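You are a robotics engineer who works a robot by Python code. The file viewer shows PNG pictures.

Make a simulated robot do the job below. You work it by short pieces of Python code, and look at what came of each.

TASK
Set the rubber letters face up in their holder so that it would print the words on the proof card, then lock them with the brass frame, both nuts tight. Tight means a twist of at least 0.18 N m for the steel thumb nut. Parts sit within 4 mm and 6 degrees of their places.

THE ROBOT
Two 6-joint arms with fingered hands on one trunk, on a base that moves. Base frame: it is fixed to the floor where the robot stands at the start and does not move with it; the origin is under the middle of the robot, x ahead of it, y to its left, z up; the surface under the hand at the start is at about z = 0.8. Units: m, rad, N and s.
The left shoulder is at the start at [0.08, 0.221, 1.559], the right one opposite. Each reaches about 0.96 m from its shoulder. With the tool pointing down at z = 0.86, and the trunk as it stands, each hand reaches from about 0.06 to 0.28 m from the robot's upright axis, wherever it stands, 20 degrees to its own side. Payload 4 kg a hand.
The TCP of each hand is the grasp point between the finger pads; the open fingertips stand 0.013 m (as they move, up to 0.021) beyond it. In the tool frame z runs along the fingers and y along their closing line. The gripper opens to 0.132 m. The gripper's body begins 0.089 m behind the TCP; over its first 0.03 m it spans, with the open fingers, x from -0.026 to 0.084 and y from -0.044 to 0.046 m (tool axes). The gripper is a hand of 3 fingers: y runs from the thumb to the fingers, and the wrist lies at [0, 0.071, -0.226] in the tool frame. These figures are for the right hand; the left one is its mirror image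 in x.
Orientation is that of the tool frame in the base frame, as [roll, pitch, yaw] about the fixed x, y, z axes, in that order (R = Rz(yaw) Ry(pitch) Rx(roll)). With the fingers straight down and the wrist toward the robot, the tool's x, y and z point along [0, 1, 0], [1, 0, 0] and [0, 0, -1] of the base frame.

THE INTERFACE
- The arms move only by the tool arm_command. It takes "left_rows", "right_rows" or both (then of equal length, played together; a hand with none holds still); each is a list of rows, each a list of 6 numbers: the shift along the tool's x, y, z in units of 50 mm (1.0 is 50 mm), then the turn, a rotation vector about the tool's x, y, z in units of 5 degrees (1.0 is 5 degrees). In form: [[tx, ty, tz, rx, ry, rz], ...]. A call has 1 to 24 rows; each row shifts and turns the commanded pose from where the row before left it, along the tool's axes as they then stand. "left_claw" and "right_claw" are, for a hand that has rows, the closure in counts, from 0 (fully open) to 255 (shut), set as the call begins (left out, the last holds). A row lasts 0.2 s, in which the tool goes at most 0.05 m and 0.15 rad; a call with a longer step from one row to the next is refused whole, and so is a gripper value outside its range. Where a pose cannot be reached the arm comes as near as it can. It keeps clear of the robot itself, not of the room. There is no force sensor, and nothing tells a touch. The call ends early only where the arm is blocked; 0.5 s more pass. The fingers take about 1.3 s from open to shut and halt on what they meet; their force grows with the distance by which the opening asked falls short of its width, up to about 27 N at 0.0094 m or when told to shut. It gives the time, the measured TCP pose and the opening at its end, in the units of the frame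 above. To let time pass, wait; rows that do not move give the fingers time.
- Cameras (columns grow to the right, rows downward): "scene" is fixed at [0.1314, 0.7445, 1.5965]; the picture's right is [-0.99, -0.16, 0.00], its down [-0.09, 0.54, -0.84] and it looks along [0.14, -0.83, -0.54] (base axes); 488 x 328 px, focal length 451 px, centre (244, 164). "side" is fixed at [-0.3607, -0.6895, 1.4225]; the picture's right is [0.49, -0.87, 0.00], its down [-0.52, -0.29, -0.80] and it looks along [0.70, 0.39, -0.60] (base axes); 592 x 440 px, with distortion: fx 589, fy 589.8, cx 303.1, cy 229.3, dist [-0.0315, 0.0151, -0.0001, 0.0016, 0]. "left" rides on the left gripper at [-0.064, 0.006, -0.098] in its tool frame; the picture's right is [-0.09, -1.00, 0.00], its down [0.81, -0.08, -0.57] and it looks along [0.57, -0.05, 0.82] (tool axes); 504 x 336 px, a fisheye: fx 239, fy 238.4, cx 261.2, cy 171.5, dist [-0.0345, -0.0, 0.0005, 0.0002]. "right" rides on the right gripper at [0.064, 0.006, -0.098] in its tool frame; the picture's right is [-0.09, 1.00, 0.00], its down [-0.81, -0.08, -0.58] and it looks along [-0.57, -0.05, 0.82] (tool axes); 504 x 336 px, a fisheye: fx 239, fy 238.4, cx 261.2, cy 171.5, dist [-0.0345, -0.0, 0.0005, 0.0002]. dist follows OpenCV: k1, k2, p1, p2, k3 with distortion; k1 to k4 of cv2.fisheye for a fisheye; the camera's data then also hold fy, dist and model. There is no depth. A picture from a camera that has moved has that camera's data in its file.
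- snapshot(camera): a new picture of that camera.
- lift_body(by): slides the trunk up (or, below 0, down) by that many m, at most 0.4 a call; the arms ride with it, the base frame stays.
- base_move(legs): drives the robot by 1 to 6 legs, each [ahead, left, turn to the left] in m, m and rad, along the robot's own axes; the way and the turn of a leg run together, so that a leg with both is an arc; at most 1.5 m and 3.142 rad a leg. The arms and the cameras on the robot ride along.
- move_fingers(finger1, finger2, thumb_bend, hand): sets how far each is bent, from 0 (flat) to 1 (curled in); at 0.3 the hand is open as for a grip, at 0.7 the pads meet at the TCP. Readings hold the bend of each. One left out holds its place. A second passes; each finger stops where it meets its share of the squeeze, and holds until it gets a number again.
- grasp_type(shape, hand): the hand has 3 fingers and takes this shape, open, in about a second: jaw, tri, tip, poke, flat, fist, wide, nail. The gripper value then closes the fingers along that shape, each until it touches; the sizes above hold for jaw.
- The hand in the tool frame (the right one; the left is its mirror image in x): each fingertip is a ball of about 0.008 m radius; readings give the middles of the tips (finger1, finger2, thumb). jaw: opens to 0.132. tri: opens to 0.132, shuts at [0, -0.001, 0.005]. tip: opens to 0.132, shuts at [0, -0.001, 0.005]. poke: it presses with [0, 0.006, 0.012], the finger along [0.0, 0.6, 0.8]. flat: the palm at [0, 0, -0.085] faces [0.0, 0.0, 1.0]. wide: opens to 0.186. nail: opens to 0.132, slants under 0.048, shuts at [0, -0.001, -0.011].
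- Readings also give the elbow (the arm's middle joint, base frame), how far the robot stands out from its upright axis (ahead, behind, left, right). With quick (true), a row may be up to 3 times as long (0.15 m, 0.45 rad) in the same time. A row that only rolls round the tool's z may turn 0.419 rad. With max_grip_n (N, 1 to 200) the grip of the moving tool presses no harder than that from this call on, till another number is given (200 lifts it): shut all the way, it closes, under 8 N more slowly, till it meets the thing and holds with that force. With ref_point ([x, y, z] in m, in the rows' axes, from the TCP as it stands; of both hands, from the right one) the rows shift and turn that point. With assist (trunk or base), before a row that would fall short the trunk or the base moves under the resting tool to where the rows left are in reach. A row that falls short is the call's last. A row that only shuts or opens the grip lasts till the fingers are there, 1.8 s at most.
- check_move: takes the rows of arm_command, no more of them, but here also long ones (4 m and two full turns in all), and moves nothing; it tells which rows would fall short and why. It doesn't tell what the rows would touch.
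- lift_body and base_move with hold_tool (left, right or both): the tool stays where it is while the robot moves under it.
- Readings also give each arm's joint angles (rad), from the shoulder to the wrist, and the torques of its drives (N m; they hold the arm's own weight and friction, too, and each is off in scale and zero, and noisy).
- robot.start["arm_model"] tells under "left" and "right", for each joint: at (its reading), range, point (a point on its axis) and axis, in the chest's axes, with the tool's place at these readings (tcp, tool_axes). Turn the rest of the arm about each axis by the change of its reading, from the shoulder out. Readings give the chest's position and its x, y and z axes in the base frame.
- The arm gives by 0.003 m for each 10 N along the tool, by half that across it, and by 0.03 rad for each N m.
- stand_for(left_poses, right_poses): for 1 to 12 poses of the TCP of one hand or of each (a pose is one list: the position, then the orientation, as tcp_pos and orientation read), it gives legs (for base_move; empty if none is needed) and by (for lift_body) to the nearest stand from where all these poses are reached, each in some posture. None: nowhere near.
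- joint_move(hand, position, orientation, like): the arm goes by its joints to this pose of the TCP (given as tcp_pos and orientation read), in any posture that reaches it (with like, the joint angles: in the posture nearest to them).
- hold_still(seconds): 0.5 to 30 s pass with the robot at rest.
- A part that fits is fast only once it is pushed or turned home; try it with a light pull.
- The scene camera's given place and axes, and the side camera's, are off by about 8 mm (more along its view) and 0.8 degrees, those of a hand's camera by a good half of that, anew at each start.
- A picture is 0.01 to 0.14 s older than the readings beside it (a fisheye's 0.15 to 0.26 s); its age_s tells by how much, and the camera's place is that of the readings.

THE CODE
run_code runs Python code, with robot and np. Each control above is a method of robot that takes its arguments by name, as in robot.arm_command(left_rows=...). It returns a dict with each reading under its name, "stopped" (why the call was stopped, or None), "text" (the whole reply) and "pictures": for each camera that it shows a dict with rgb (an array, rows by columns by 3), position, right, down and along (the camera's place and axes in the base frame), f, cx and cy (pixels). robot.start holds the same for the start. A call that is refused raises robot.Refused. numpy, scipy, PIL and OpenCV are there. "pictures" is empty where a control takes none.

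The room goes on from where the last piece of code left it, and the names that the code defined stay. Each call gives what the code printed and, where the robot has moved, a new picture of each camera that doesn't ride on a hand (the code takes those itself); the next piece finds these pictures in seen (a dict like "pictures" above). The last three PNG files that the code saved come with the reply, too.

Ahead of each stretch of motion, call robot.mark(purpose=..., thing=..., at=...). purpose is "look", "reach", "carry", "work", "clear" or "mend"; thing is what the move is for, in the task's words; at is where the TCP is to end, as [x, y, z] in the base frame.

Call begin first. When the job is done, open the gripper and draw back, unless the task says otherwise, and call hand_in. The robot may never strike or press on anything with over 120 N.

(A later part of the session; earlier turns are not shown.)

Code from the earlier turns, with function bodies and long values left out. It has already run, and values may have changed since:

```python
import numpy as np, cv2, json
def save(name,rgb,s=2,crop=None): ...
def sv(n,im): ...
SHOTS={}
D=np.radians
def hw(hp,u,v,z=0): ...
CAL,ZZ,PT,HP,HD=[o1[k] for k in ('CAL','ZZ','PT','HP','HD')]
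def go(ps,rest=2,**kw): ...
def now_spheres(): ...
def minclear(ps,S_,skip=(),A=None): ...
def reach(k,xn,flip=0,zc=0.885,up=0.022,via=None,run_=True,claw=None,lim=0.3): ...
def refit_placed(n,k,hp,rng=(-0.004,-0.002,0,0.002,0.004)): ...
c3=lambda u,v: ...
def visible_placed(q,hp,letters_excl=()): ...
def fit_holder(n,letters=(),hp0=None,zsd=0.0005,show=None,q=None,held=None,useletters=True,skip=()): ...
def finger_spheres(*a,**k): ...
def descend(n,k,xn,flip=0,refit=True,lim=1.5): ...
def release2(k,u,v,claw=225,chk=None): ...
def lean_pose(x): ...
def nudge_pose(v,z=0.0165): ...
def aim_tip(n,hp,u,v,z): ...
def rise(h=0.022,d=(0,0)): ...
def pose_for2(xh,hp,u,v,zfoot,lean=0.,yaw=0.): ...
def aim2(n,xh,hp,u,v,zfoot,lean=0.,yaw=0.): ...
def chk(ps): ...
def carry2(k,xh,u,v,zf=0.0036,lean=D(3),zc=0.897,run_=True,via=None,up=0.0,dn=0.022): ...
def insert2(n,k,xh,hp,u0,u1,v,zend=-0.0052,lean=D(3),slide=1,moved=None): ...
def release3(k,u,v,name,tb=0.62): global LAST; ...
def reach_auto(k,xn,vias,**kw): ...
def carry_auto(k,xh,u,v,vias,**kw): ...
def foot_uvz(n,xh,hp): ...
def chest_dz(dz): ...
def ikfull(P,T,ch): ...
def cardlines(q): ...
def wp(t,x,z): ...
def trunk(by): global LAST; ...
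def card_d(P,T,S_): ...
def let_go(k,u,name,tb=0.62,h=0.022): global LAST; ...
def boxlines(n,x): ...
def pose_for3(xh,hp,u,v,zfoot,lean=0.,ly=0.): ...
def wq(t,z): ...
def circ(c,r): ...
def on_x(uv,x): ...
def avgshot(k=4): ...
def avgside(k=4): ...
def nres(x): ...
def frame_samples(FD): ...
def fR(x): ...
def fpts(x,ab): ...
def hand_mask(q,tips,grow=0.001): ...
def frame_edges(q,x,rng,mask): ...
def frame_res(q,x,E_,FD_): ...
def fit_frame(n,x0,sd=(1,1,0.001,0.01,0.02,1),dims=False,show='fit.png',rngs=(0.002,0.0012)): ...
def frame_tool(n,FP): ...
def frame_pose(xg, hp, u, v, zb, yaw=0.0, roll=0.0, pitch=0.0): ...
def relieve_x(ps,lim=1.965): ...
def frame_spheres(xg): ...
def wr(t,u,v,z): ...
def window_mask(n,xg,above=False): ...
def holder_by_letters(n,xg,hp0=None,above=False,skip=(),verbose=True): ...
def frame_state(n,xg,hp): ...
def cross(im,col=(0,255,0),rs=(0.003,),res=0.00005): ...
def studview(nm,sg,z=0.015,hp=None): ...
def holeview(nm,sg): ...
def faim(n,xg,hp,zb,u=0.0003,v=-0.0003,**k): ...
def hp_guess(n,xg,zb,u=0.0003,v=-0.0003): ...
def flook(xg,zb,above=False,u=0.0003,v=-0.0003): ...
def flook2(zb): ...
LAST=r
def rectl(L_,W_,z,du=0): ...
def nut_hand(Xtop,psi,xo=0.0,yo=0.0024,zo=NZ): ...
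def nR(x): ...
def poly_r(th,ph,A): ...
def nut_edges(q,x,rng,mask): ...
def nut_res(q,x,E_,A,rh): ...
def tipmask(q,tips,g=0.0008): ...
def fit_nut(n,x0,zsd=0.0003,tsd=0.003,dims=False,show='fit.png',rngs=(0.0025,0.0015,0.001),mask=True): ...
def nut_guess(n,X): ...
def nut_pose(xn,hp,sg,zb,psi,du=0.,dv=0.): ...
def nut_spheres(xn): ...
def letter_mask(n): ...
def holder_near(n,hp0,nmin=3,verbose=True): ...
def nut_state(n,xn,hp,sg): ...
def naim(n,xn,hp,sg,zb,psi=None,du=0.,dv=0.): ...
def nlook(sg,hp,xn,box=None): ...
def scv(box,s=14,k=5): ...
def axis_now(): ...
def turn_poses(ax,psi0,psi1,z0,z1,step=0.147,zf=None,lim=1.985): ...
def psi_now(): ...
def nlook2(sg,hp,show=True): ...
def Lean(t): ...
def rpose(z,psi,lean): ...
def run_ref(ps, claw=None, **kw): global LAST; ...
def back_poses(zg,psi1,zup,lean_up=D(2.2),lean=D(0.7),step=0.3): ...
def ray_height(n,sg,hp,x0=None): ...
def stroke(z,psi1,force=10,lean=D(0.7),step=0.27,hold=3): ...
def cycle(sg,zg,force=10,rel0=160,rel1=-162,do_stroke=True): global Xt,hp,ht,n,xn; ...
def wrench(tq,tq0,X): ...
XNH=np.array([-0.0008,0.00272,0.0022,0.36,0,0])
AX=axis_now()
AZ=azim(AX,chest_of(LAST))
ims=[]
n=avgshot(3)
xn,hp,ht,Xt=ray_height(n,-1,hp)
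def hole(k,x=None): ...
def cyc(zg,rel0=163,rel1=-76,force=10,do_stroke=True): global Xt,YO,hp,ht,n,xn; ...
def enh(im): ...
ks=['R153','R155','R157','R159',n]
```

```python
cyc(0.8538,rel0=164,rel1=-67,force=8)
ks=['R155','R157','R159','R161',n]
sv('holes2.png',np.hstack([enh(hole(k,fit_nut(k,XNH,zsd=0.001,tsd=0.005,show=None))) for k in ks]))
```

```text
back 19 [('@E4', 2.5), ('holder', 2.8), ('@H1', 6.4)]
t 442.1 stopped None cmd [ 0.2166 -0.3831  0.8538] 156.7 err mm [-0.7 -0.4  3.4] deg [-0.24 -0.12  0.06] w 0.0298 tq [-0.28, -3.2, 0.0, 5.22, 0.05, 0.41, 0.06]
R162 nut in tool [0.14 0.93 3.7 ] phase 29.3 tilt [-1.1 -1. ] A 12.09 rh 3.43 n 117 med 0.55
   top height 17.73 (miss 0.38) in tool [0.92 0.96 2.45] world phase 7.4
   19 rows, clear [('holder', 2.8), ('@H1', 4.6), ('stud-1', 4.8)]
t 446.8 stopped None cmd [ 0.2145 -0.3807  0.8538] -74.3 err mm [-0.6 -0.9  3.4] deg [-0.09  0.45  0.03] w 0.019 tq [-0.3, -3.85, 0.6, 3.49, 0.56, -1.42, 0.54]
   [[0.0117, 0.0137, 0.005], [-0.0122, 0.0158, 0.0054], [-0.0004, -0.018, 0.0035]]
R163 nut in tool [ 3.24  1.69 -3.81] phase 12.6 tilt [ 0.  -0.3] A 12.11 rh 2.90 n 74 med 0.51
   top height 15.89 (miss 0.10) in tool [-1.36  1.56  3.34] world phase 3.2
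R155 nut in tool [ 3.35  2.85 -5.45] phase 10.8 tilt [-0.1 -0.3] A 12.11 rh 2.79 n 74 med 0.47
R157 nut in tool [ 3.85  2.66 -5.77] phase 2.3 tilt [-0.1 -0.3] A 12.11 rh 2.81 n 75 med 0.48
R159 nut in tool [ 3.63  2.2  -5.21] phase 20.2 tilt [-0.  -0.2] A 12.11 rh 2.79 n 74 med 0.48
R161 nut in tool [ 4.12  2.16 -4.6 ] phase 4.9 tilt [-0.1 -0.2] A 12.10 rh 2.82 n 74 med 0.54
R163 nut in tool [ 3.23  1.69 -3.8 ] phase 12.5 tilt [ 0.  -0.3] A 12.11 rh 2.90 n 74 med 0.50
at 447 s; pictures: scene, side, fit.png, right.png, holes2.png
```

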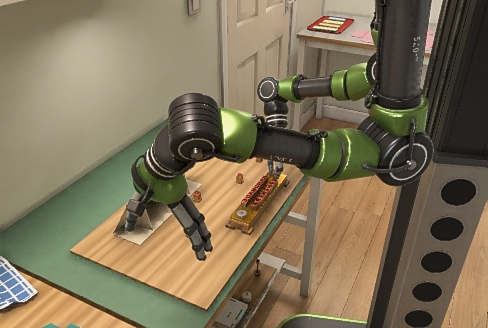

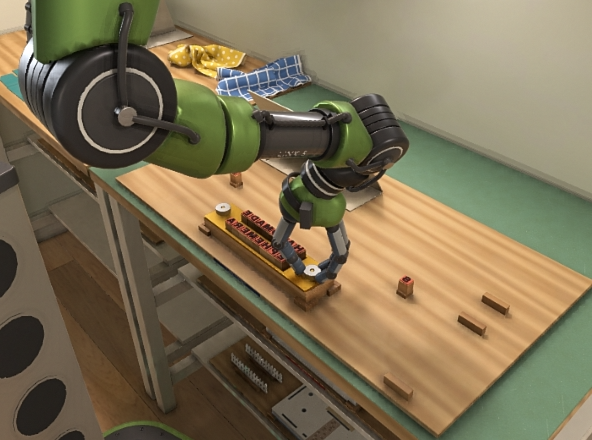

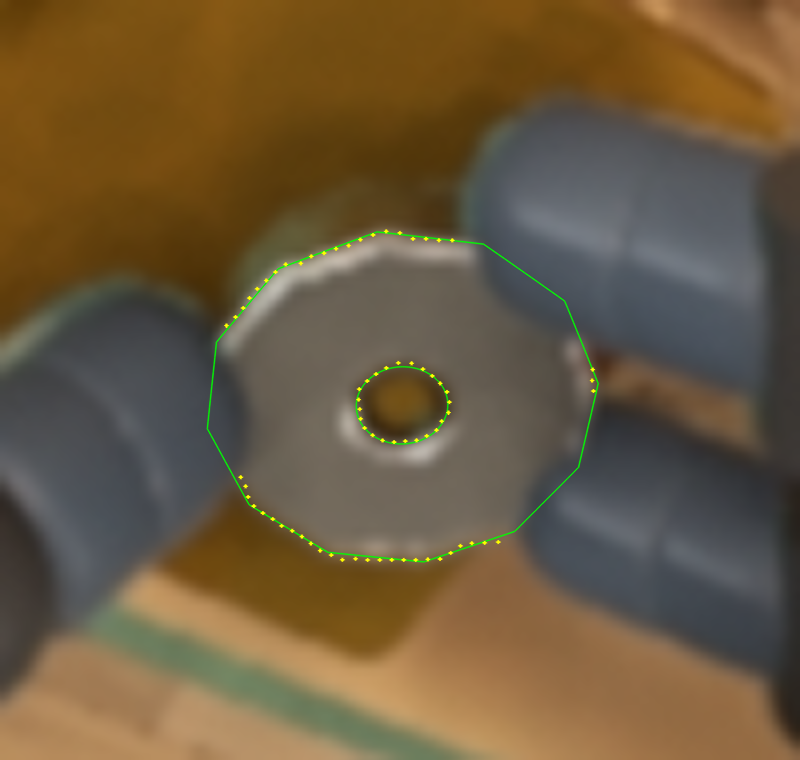

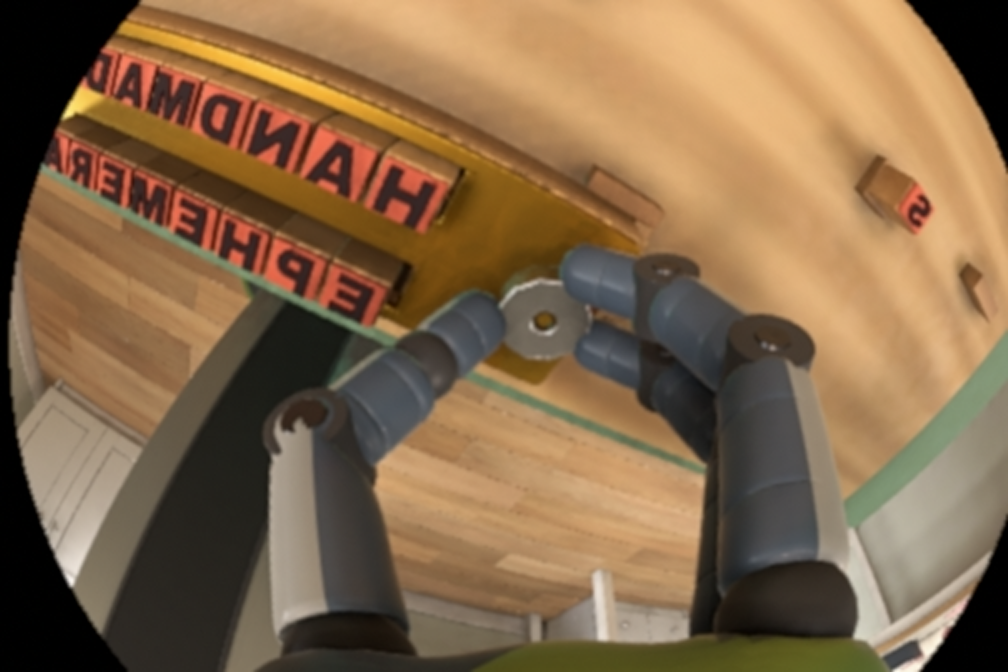

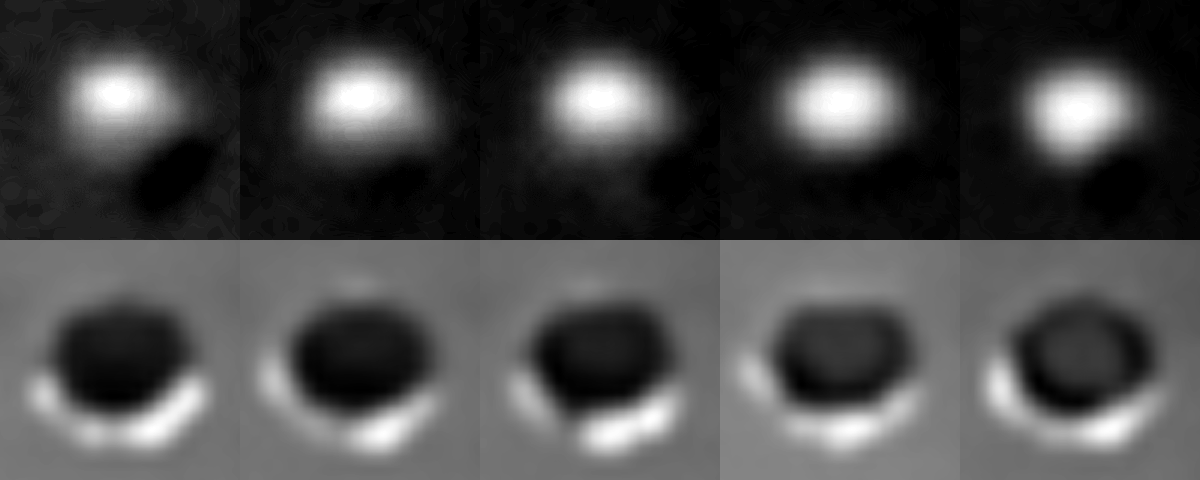

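```python
tq_load=list(LAST['right_joint torques'])
ps=back_poses(0.8542,AZ+D(8),0.858,lean_up=D(0.5),lean=0.,step=0.28); print(len(ps),minclear(ps,finger_spheres(0.0232,0.0244))[:3]); run_ref(ps,claw=196)
tq_free=list(LAST['right_joint torques'])
n=avgshot(3); xn,hp,ht,Xt=ray_height(n,-1,hp); print(np.round(hp,4),np.round(HP,4))
sv('holes.png',np.hstack(ims[3:7]+[hole(n,xn)]))
save('right.png',SHOTS[n]['rgb'],2)
```

```text
10 [('holder', 2.8), ('@E4', 3.0), ('@H1', 10.9)]
t 449.5 stopped None cmd [ 0.2132 -0.3825  0.8542] 0.7 err mm [-0.7  0.1  2.8] deg [-0.06  0.09 -0.02] w 0.03 tq [-0.89, 1.51, 0.32, 4.37, 0.04, -0.41, 0.13]
R164 nut in tool [0.95 2.37 1.54] phase 28.7 tilt [ 2.9 -1.9] A 12.10 rh 3.22 n 120 med 0.52
   top height 16.35 (miss 1.04) in tool [-0.08  2.35  3.15] world phase 2.0
[ 0.2484 -0.2779  0.8378 -0.3189] [ 0.2502 -0.2774  0.8395 -0.3185]
at 450 s; pictures: scene, side, fit.png, holes.png, right.png
```

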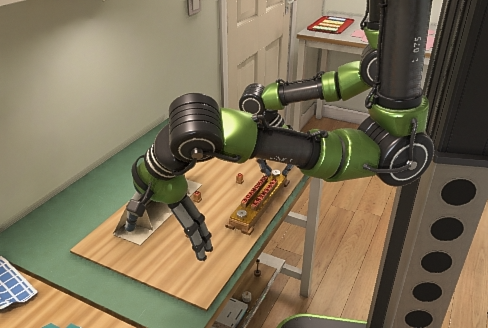

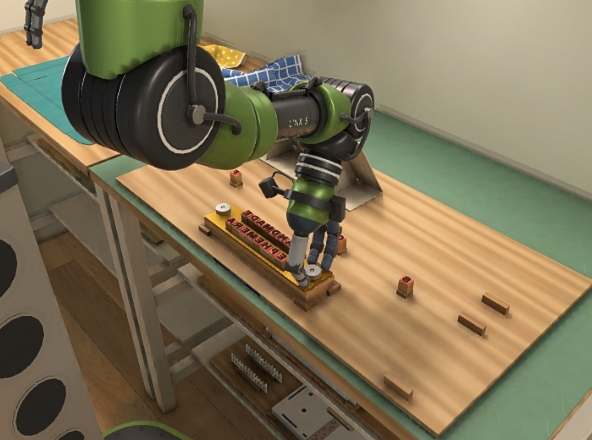

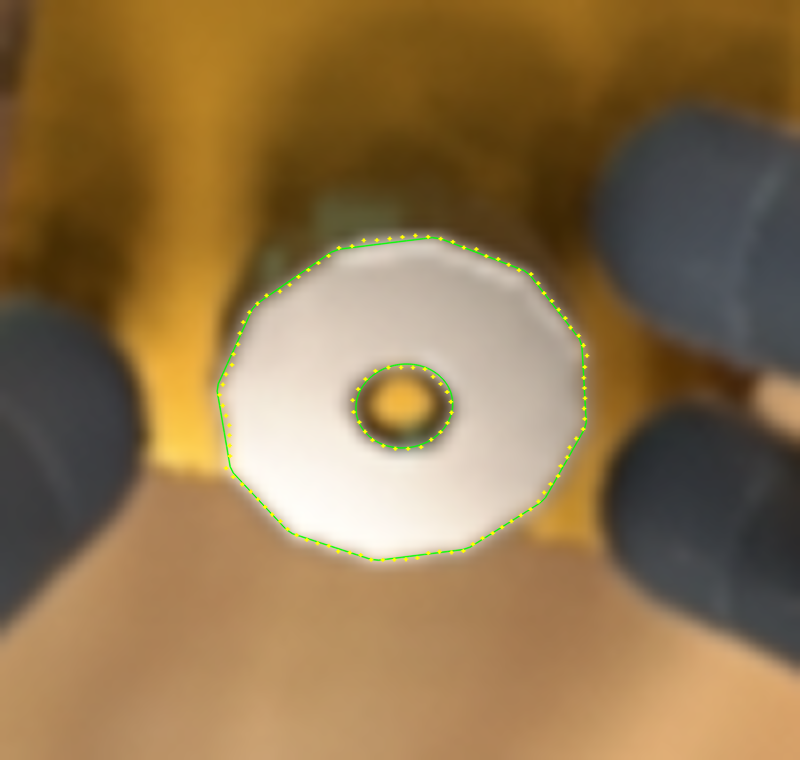

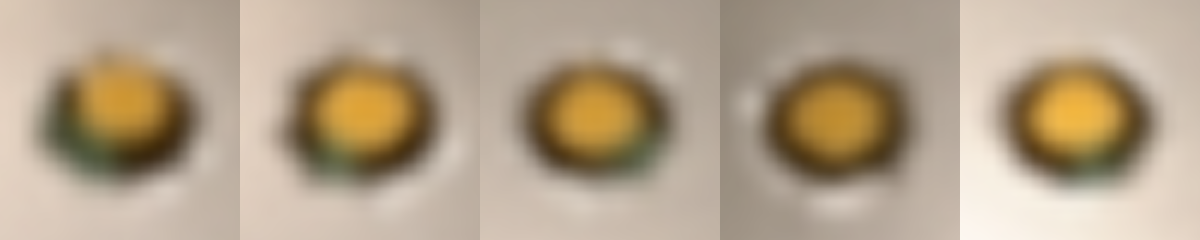

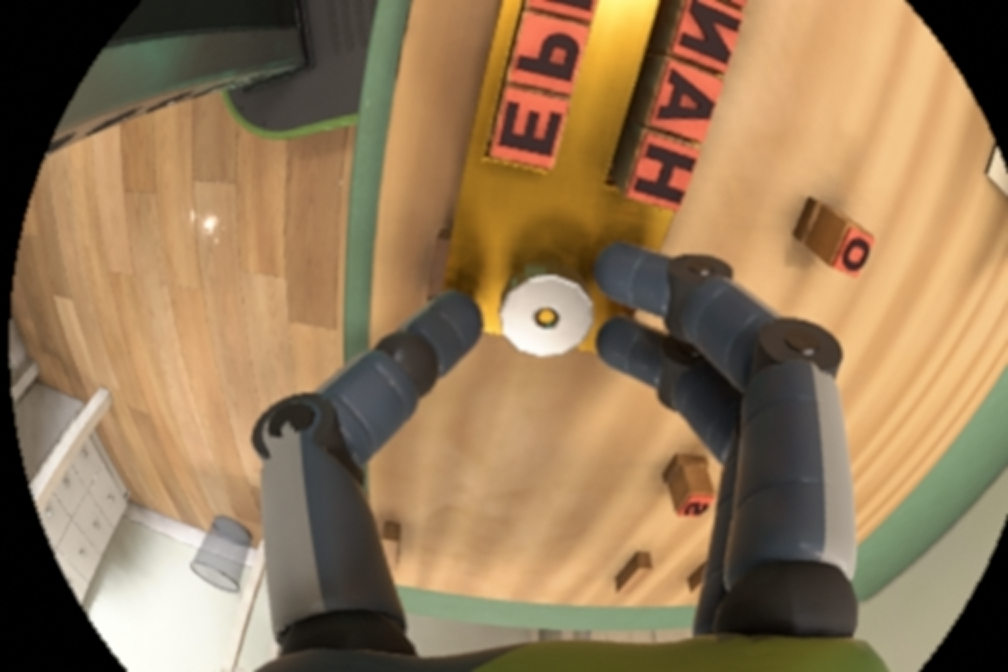

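```python
stroke(0.8542,D(-22),force=22,lean=0.,step=0.07,hold=4)
print(LAST['right_fingertips'])
Xw=hw(HP,-0.11,0,0.010)
wrench(LAST['right_joint torques'],tq_free,Xw)
n=avgshot(3); xn,hp,ht,Xt=ray_height(n,-1,hp); print(np.round(hp,4),np.round(HP,4))
save('right.png',SHOTS[n]['rgb'],2)
```

```text
11 rows, clear [('holder', 3.2), ('stud-1', 4.8), ('@H1', 12.6)]
t 452.5 stopped None cmd [ 0.2133 -0.3818  0.8542] -22.0 err mm [-0.3 -0.5  2.8] deg [-0.29 -0.11  0.18] w 0.0181 tq [-0.09, 1.53, 0.42, 6.0, 0.28, -0.59, 0.27]
[[0.0121, 0.0164, 0.0041], [-0.0118, 0.0162, 0.0052], [-0.0001, -0.0148, 0.0028]]
force on the nut [-3.4 -1.5  7.1] moment [ 0.39 -1.04 -0.45] sd of Mz 0.15 [-0.26  0.03 -0.02 -0.5  -0.1  -0.77]
R165 nut in tool [0.85 3.5  0.46] phase 0.6 tilt [ 0.1 -1.2] A 12.10 rh 3.25 n 72 med 0.48
   top height 15.78 (miss 0.13) in tool [-0.31  3.5   2.27] world phase 7.5
[ 0.2512 -0.2795  0.839  -0.326 ] [ 0.2502 -0.2774  0.8395 -0.3185]
at 453 s; pictures: scene, side, fit.png, right.png
```

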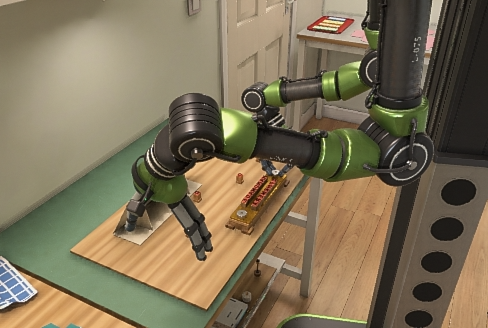

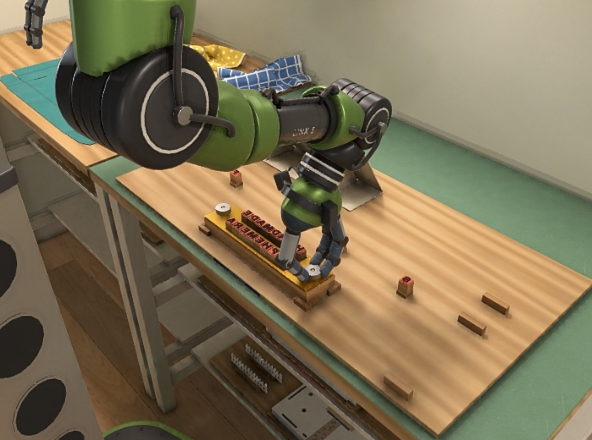

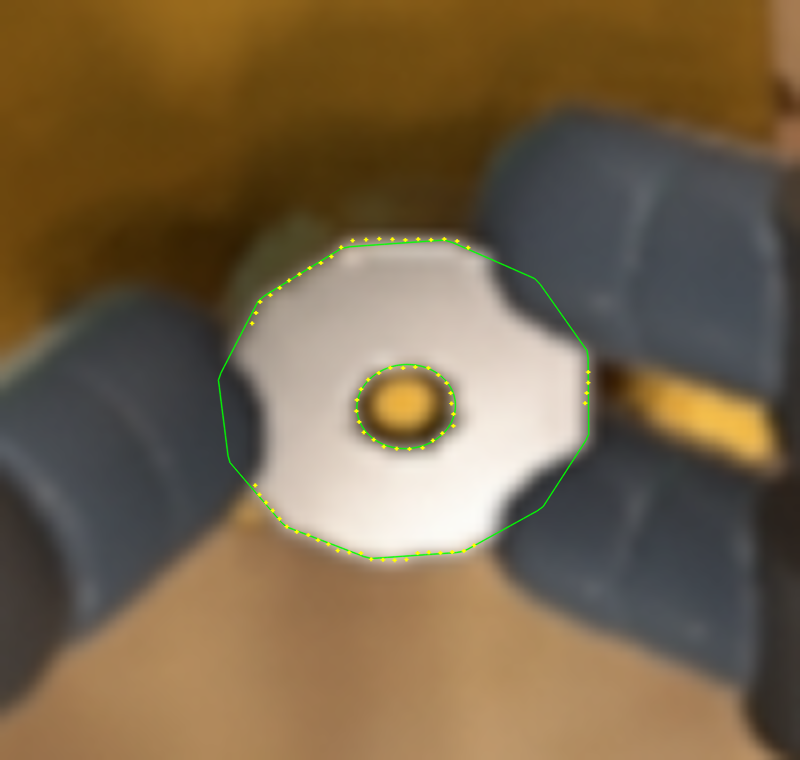

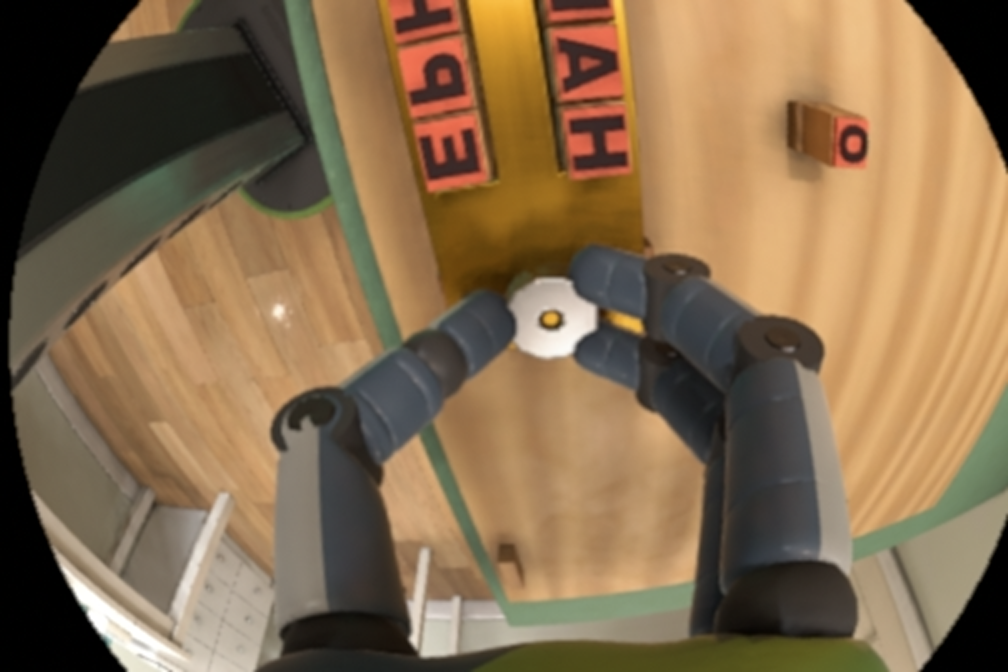

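```python
def more(dpsi):
    global n,xn,hp,ht,Xt
    stroke(0.8542,psi_now()-D(dpsi),force=22,lean=0.,step=0.07,hold=0)
    print(LAST['right_fingertips'])
    wrench(LAST['right_joint torques'],tq_free,Xw)
    n=avgshot(3); xn,hp,ht,Xt=ray_height(n,-1,hp); print(np.round(hp,4),np.round(HP,4))
    save('right.png',SHOTS[n]['rgb'],2)
more(18)
```

```text
6 rows, clear [('holder', 3.2), ('stud-1', 4.9), ('@H1', 20.9)]
t 454.0 stopped None cmd [ 0.2136 -0.3813  0.8542] -40.0 err mm [-0.2  1.   2.4] deg [-0.23  0.08  0.19] w 0.0181 tq [-0.05, 1.21, 0.0, 5.84, 0.2, -0.69, 0.3]
[[0.0121, 0.0164, 0.0041], [-0.0118, 0.0162, 0.0052], [-0.0001, -0.0148, 0.0028]]
force on the nut [-3.9 -1.7  7.1] moment [ 0.29 -0.99 -0.44] sd of Mz 0.15 [-0.25  0.07 -0.05 -0.46 -0.22 -0.73]
R166 nut in tool [ 2.81  3.36 -2.47] phase 2.1 tilt [0.1 0.1] A 12.10 rh 3.08 n 71 med 0.55
   top height 15.88 (miss 0.10) in tool [-0.38  3.35  2.53] world phase 18.1
[ 0.2517 -0.2788  0.8383 -0.3295] [ 0.2502 -0.2774  0.8395 -0.3185]
at 454 s; pictures: scene, side, fit.png, right.png
```

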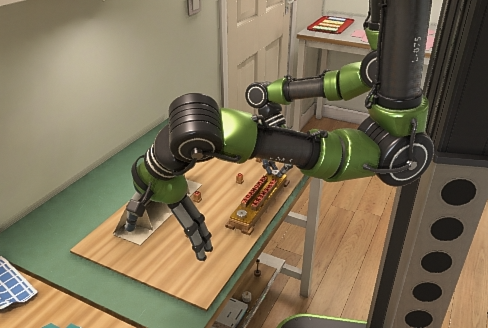

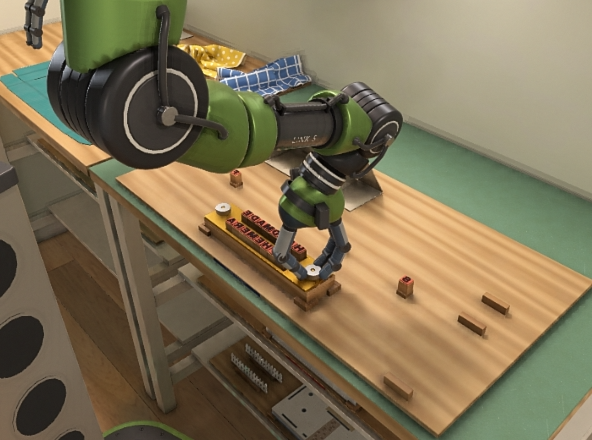

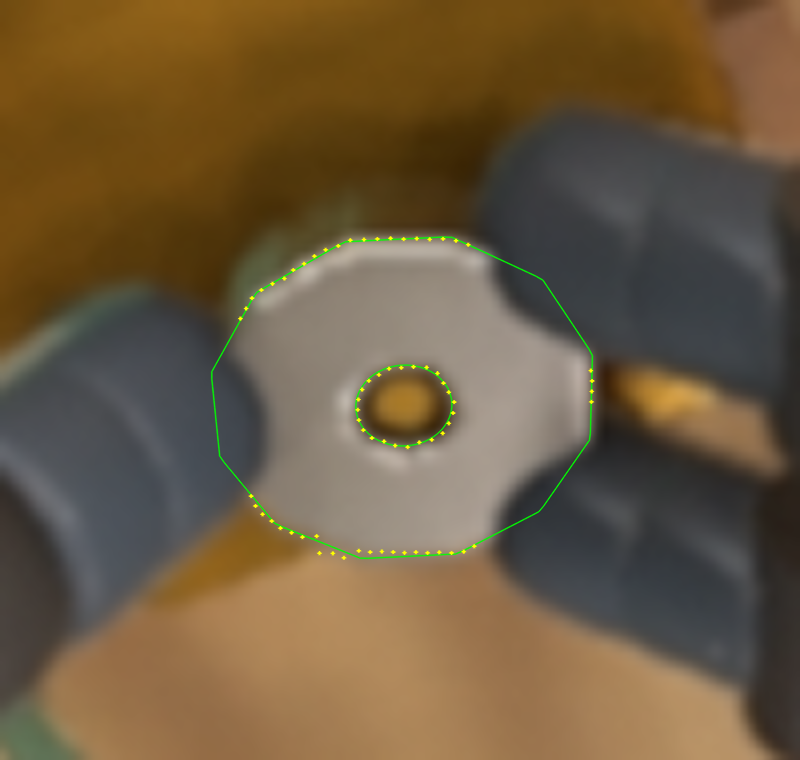

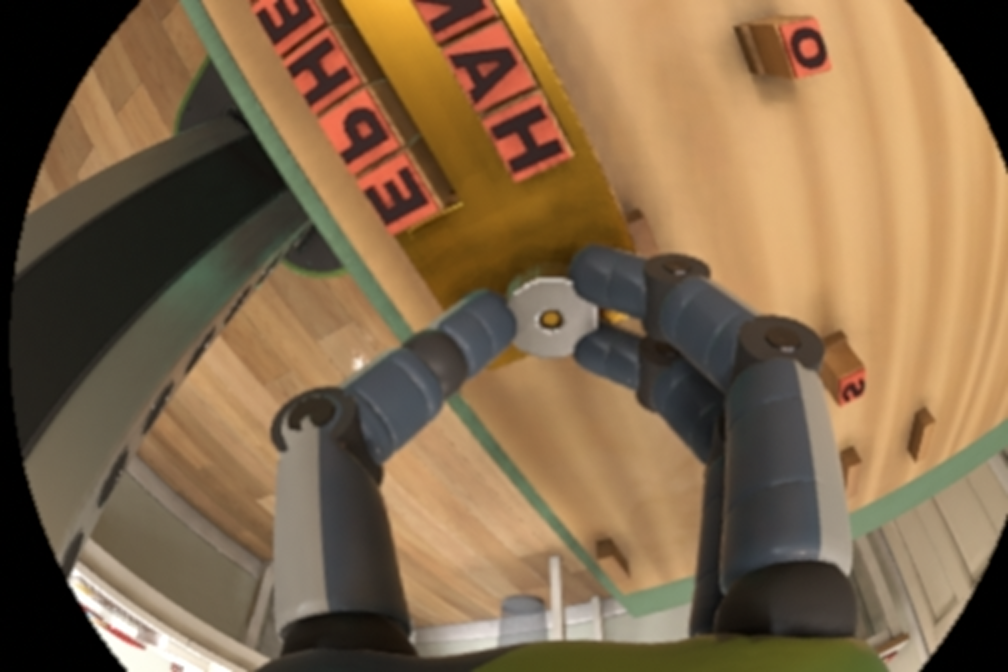

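```python
more(28)
```

```text
8 rows, clear [('holder', 3.2), ('stud-1', 5.6), ('@E4', 8.6)]
t 455.9 stopped None cmd [ 0.2143 -0.3808  0.8542] -68.0 err mm [0.7 0.9 2.6] deg [-0.21 -0.02  0.29] w 0.0181 tq [0.02, -0.06, 0.65, 5.72, 0.37, -0.64, 0.29]
[[0.0121, 0.0164, 0.0041], [-0.012, 0.0163, 0.0031], [-0.0001, -0.0148, 0.0028]]
force on the nut [-6.8 -0.8  7.9] moment [ 0.07 -1.6  -0.62] sd of Mz 0.15 [-0.2   0.12 -0.08 -0.37 -0.39 -0.67]
R167 nut in tool [ 3.7   3.21 -4.03] phase 1.2 tilt [ 0.2 -0.3] A 12.10 rh 2.88 n 72 med 0.48
   top height 15.58 (miss 0.24) in tool [-0.83  3.19  3.05] world phase 21.1
[ 0.2519 -0.2792  0.838  -0.3392] [ 0.2502 -0.2774  0.8395 -0.3185]
at 456 s; pictures: scene, side, fit.png, right.png
```

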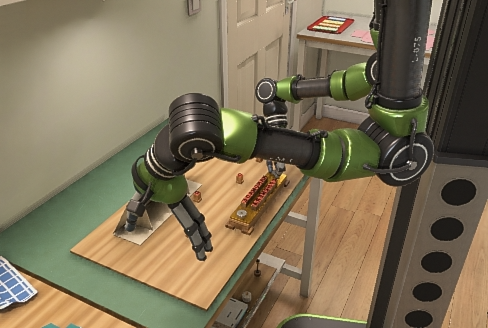

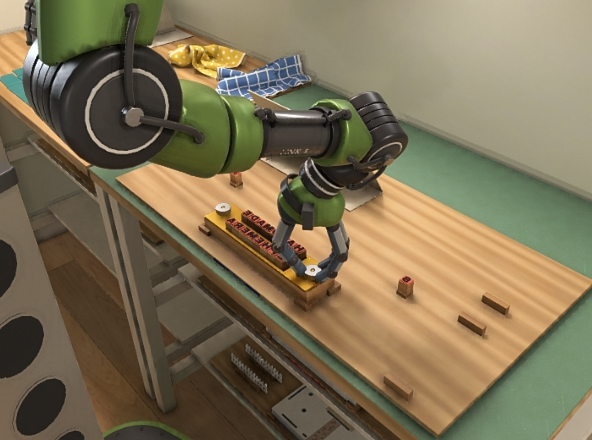

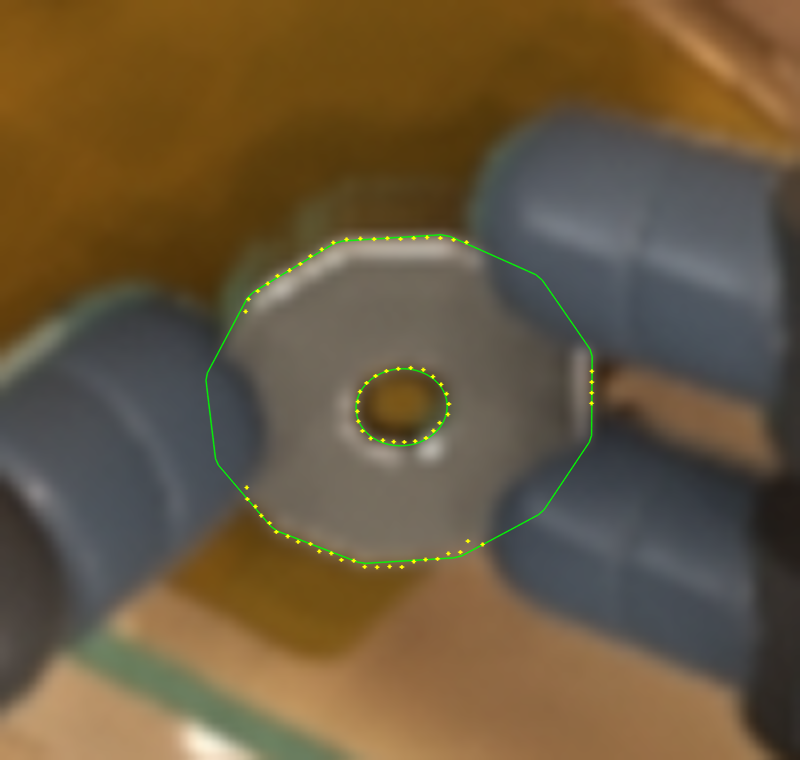

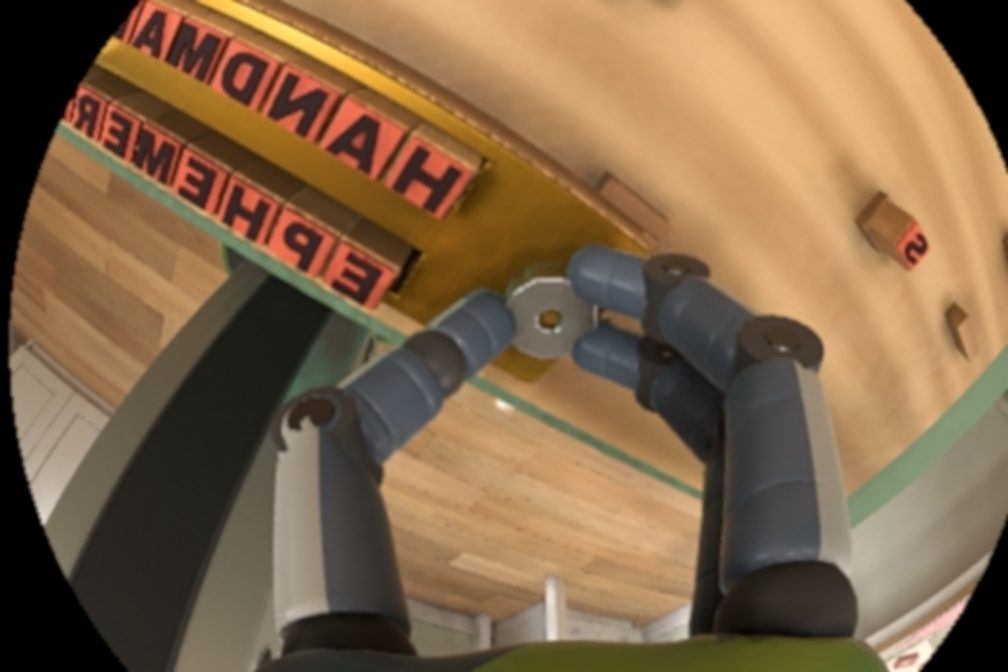

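```python
AX=AX+np.array([0.0005,-0.0002,0]); YO=np.array([-0.0002,0.0029,0])
ps=back_poses(0.8542,AZ+D(20),0.858,lean_up=D(0.5),lean=0.,step=0.28); print(len(ps),minclear(ps,finger_spheres(0.0232,0.0244))[:3]); run_ref(ps,claw=196)
tq_free=list(LAST['right_joint torques'])
n=avgshot(3); xn,hp,ht,Xt=ray_height(n,-1,hp); print(np.round(hp,4),np.round(HP,4)); H0=hole(n,xn)
assert abs(xn[1]-0.003)<0.002
stroke(0.8542,psi_now()-D(25),force=22,lean=0.,step=0.09,hold=4)
print(LAST['right_fingertips']); wrench(LAST['right_joint torques'],tq_free,Xw)
n=avgshot(3); xn,hp,ht,Xt=ray_height(n,-1,hp); print(np.round(hp,4),np.round(HP,4))
sv('holes.png',np.hstack(ims[4:7]+[H0,hole(n,xn)]))
save('right.png',SHOTS[n]['rgb'],2)
```

```text
11 [('holder', 3.2), ('@E4', 5.9), ('@H1', 6.5)]
t 459.1 stopped None cmd [ 0.2126 -0.3831  0.8542] 12.7 err mm [-0.6 -0.2  4.4] deg [0.05 0.05 0.18] w 0.032 tq [-0.77, 1.83, 0.2, 4.7, -0.03, -0.49, 0.06]
R168 nut in tool [ 2.09  3.72 -0.87] phase 20.5 tilt [1.4 0. ] A 12.10 rh 3.19 n 119 med 0.58
   top height 17.17 (miss 1.24) in tool [-0.17  3.73  2.69] world phase 22.4
[ 0.249  -0.2785  0.8385 -0.3187] [ 0.2502 -0.2774  0.8395 -0.3185]
   10 rows, clear [('holder', 3.2), ('stud-1', 4.5), ('@H1', 9.0)]
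t 462.3 stopped None cmd [ 0.2127 -0.3818  0.8542] -12.3 err mm [-0.5 -0.1  2.8] deg [-0.26 -0.1   0.32] w 0.0179 tq [0.0, 0.59, 0.18, 4.77, -0.09, -0.66, 0.32]
[[0.0119, 0.0165, 0.0051], [-0.0121, 0.0159, 0.0048], [-0.0002, -0.0145, 0.003]]
force on the nut [-3.4 -1.7  2.1] moment [ 0.28 -0.74 -0.37] sd of Mz 0.15 [-0.26  0.01 -0.01 -0.52 -0.04 -0.78]
R169 nut in tool [0.41 3.62 1.1 ] phase 26.4 tilt [ 0.1 -1.7] A 12.10 rh 3.33 n 73 med 0.72
   top height 15.78 (miss 0.03) in tool [-0.58  3.63  2.65] world phase 21.6
[ 0.2515 -0.2791  0.8388 -0.3319] [ 0.2502 -0.2774  0.8395 -0.3185]
at 462 s; pictures: scene, side, fit.png, holes.png, right.png
```

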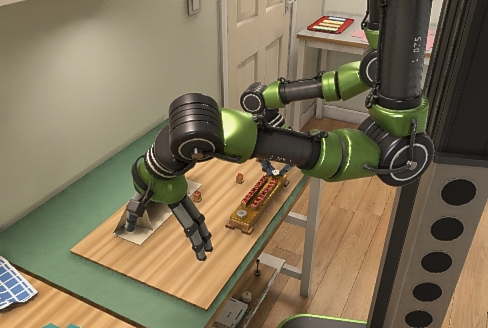

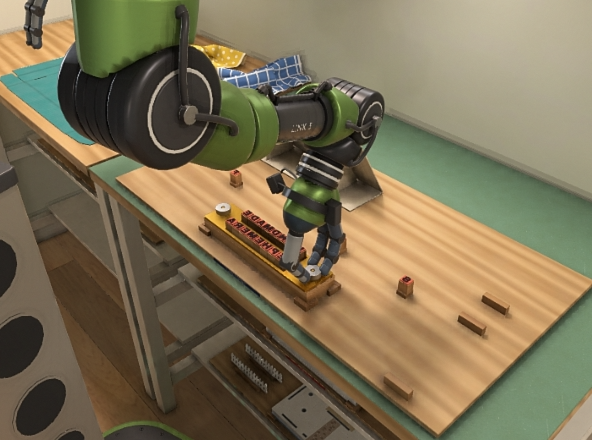

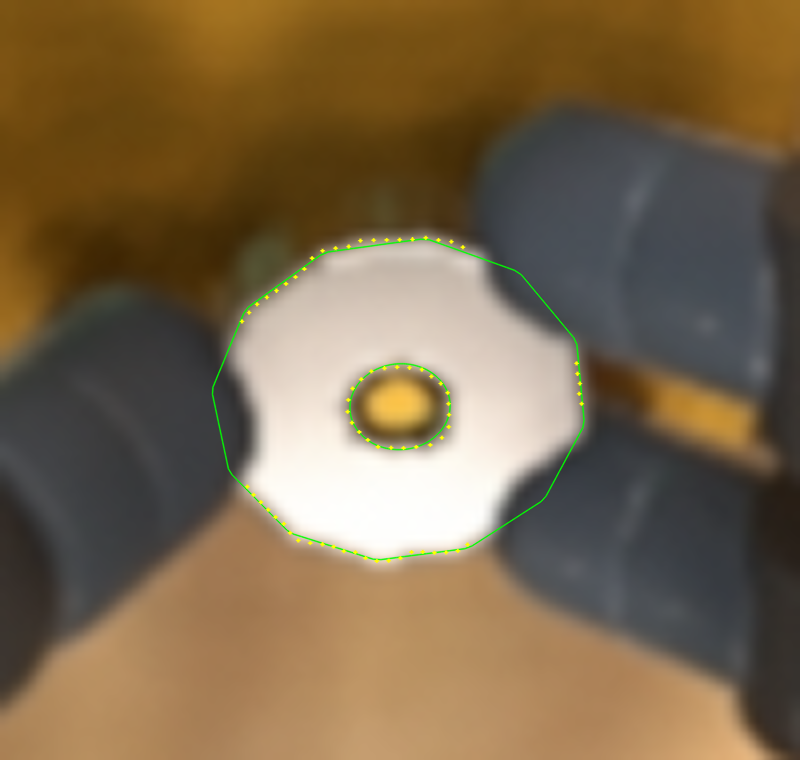

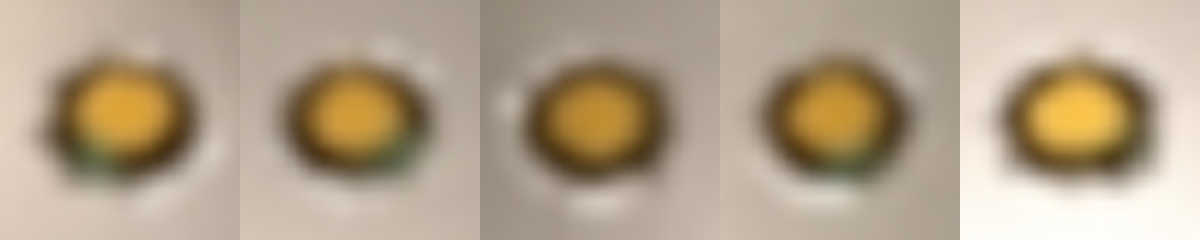

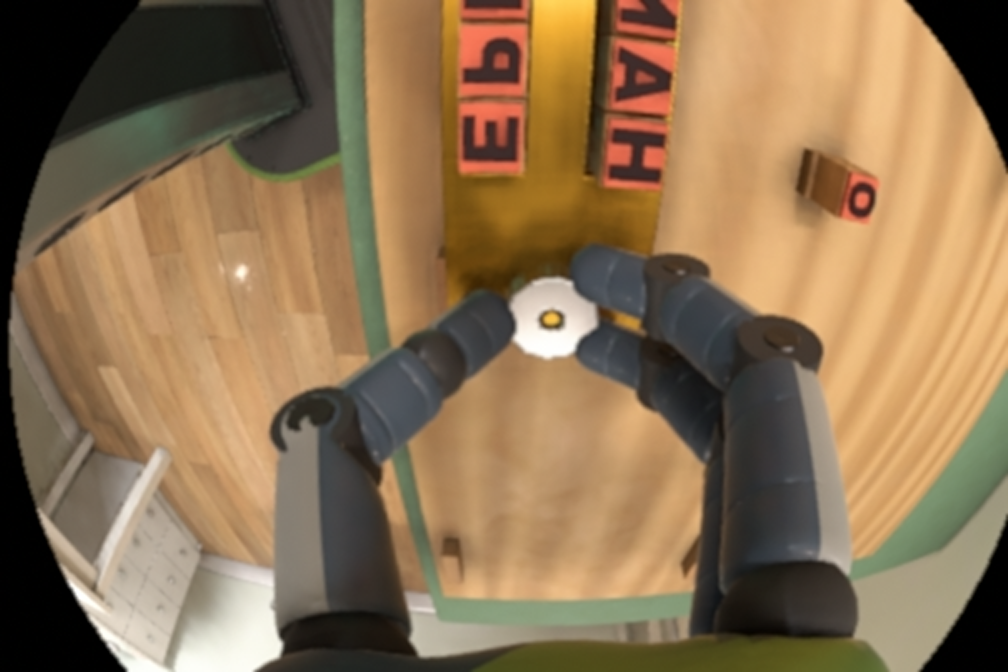

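```python
more(22)
```

```text
7 rows, clear [('holder', 3.2), ('stud-1', 4.5), ('@H1', 17.7)]
t 464.1 stopped None cmd [ 0.2132 -0.3808  0.8542] -34.3 err mm [ 0.  -0.2  2.7] deg [-0.11  0.04  0.31] w 0.0181 tq [-0.49, 0.37, 0.11, 4.9, 0.22, -0.53, 0.3]
[[0.0119, 0.0154, 0.0052], [-0.0121, 0.0159, 0.0048], [-0.0002, -0.0145, 0.003]]
force on the nut [-3.7  1.4  2.7] moment [-0.25 -0.94 -0.45] sd of Mz 0.15 [-0.25  0.06 -0.04 -0.48 -0.18 -0.74]
R170 nut in tool [1.15 3.7  0.01] phase 24.4 tilt [-1.5 -0.6] A 12.10 rh 3.23 n 70 med 0.52
   top height 15.39 (miss 0.45) in tool [-0.76  3.71  3.01] world phase 1.6
[ 0.2503 -0.2788  0.8386 -0.3219] [ 0.2502 -0.2774  0.8395 -0.3185]
at 464 s; pictures: scene, side, fit.png, right.png
```

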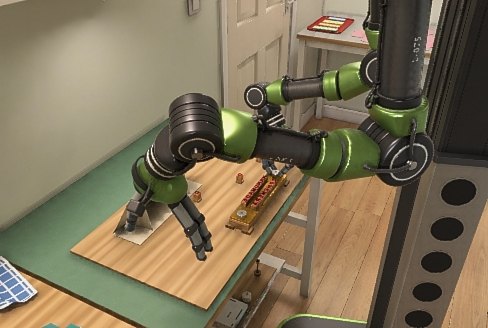

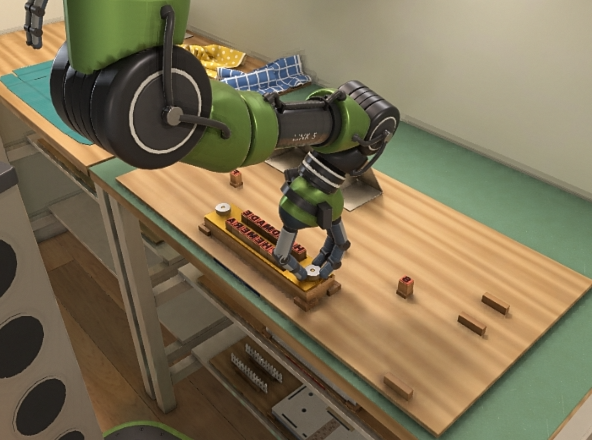

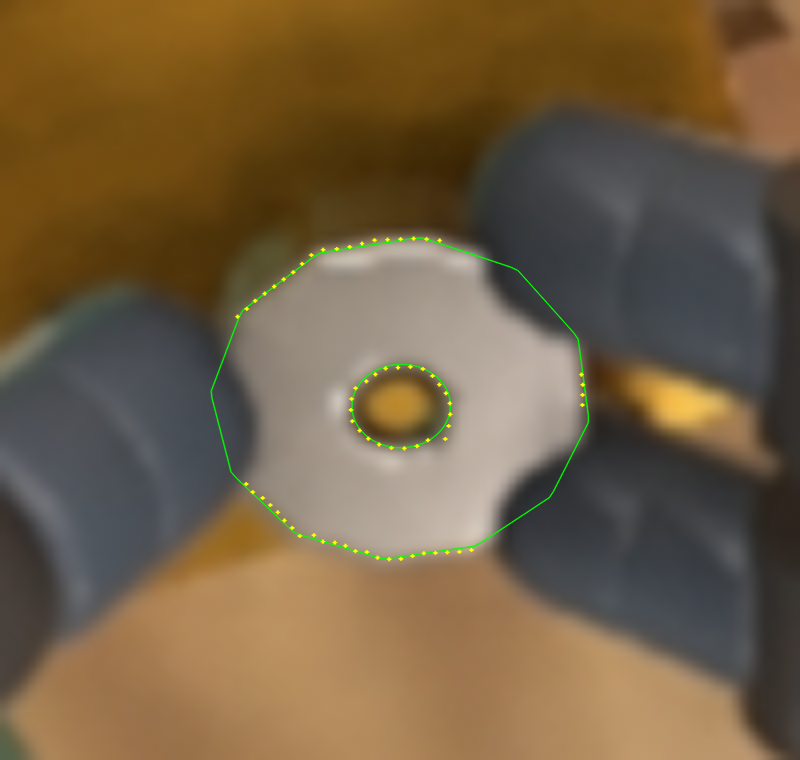

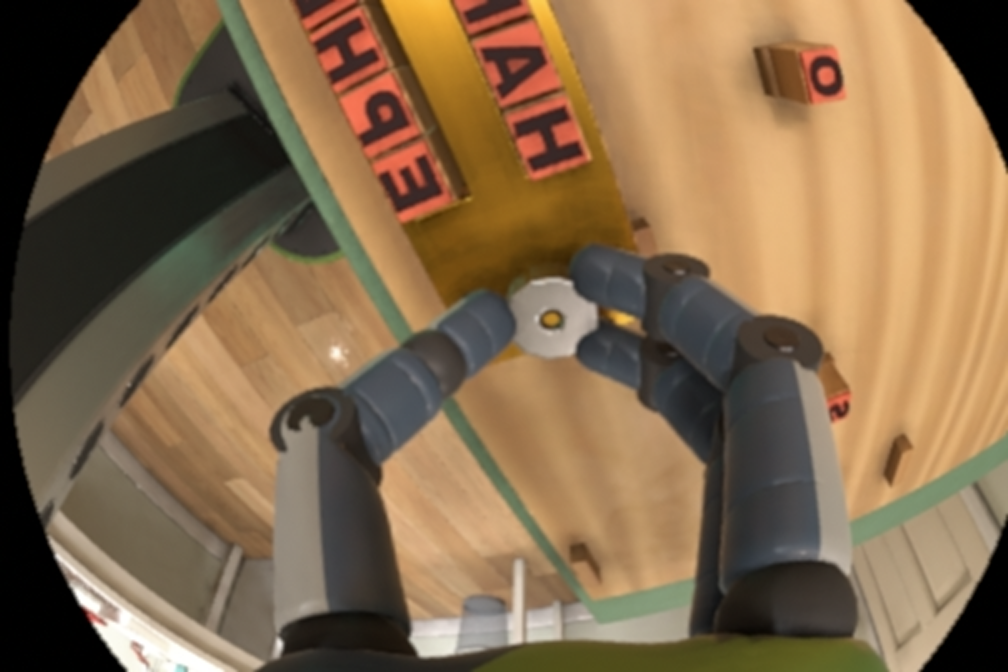

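```python
more(16)
```

```text
5 rows, clear [('holder', 3.2), ('stud-1', 5.1), ('@E4', 16.4)]
t 465.3 stopped None cmd [ 0.2138 -0.3803  0.8542] -50.3 err mm [0.6 0.9 3.7] deg [-0.3   0.04  0.44] w 0.0177 tq [0.2, -0.49, -0.19, 4.82, -0.07, -0.61, 0.57]
[[0.0119, 0.0154, 0.0052], [-0.0122, 0.0171, 0.0049], [-0.0001, -0.0162, 0.0032]]
force on the nut [-6.2 -0.5  3.8] moment [-0.13 -1.3  -0.74] sd of Mz 0.15 [-0.23  0.08 -0.06 -0.43 -0.28 -0.71]
R171 nut in tool [ 2.34  3.58 -3.04] phase 15.6 tilt [ 0.3 -0.3] A 12.10 rh 3.01 n 72 med 0.47
   top height 16.03 (miss 0.22) in tool [-1.73  3.59  3.26] world phase 24.5
[ 0.2517 -0.2795  0.8386 -0.3393] [ 0.2502 -0.2774  0.8395 -0.3185]
at 465 s; pictures: scene, side, fit.png, right.png
```

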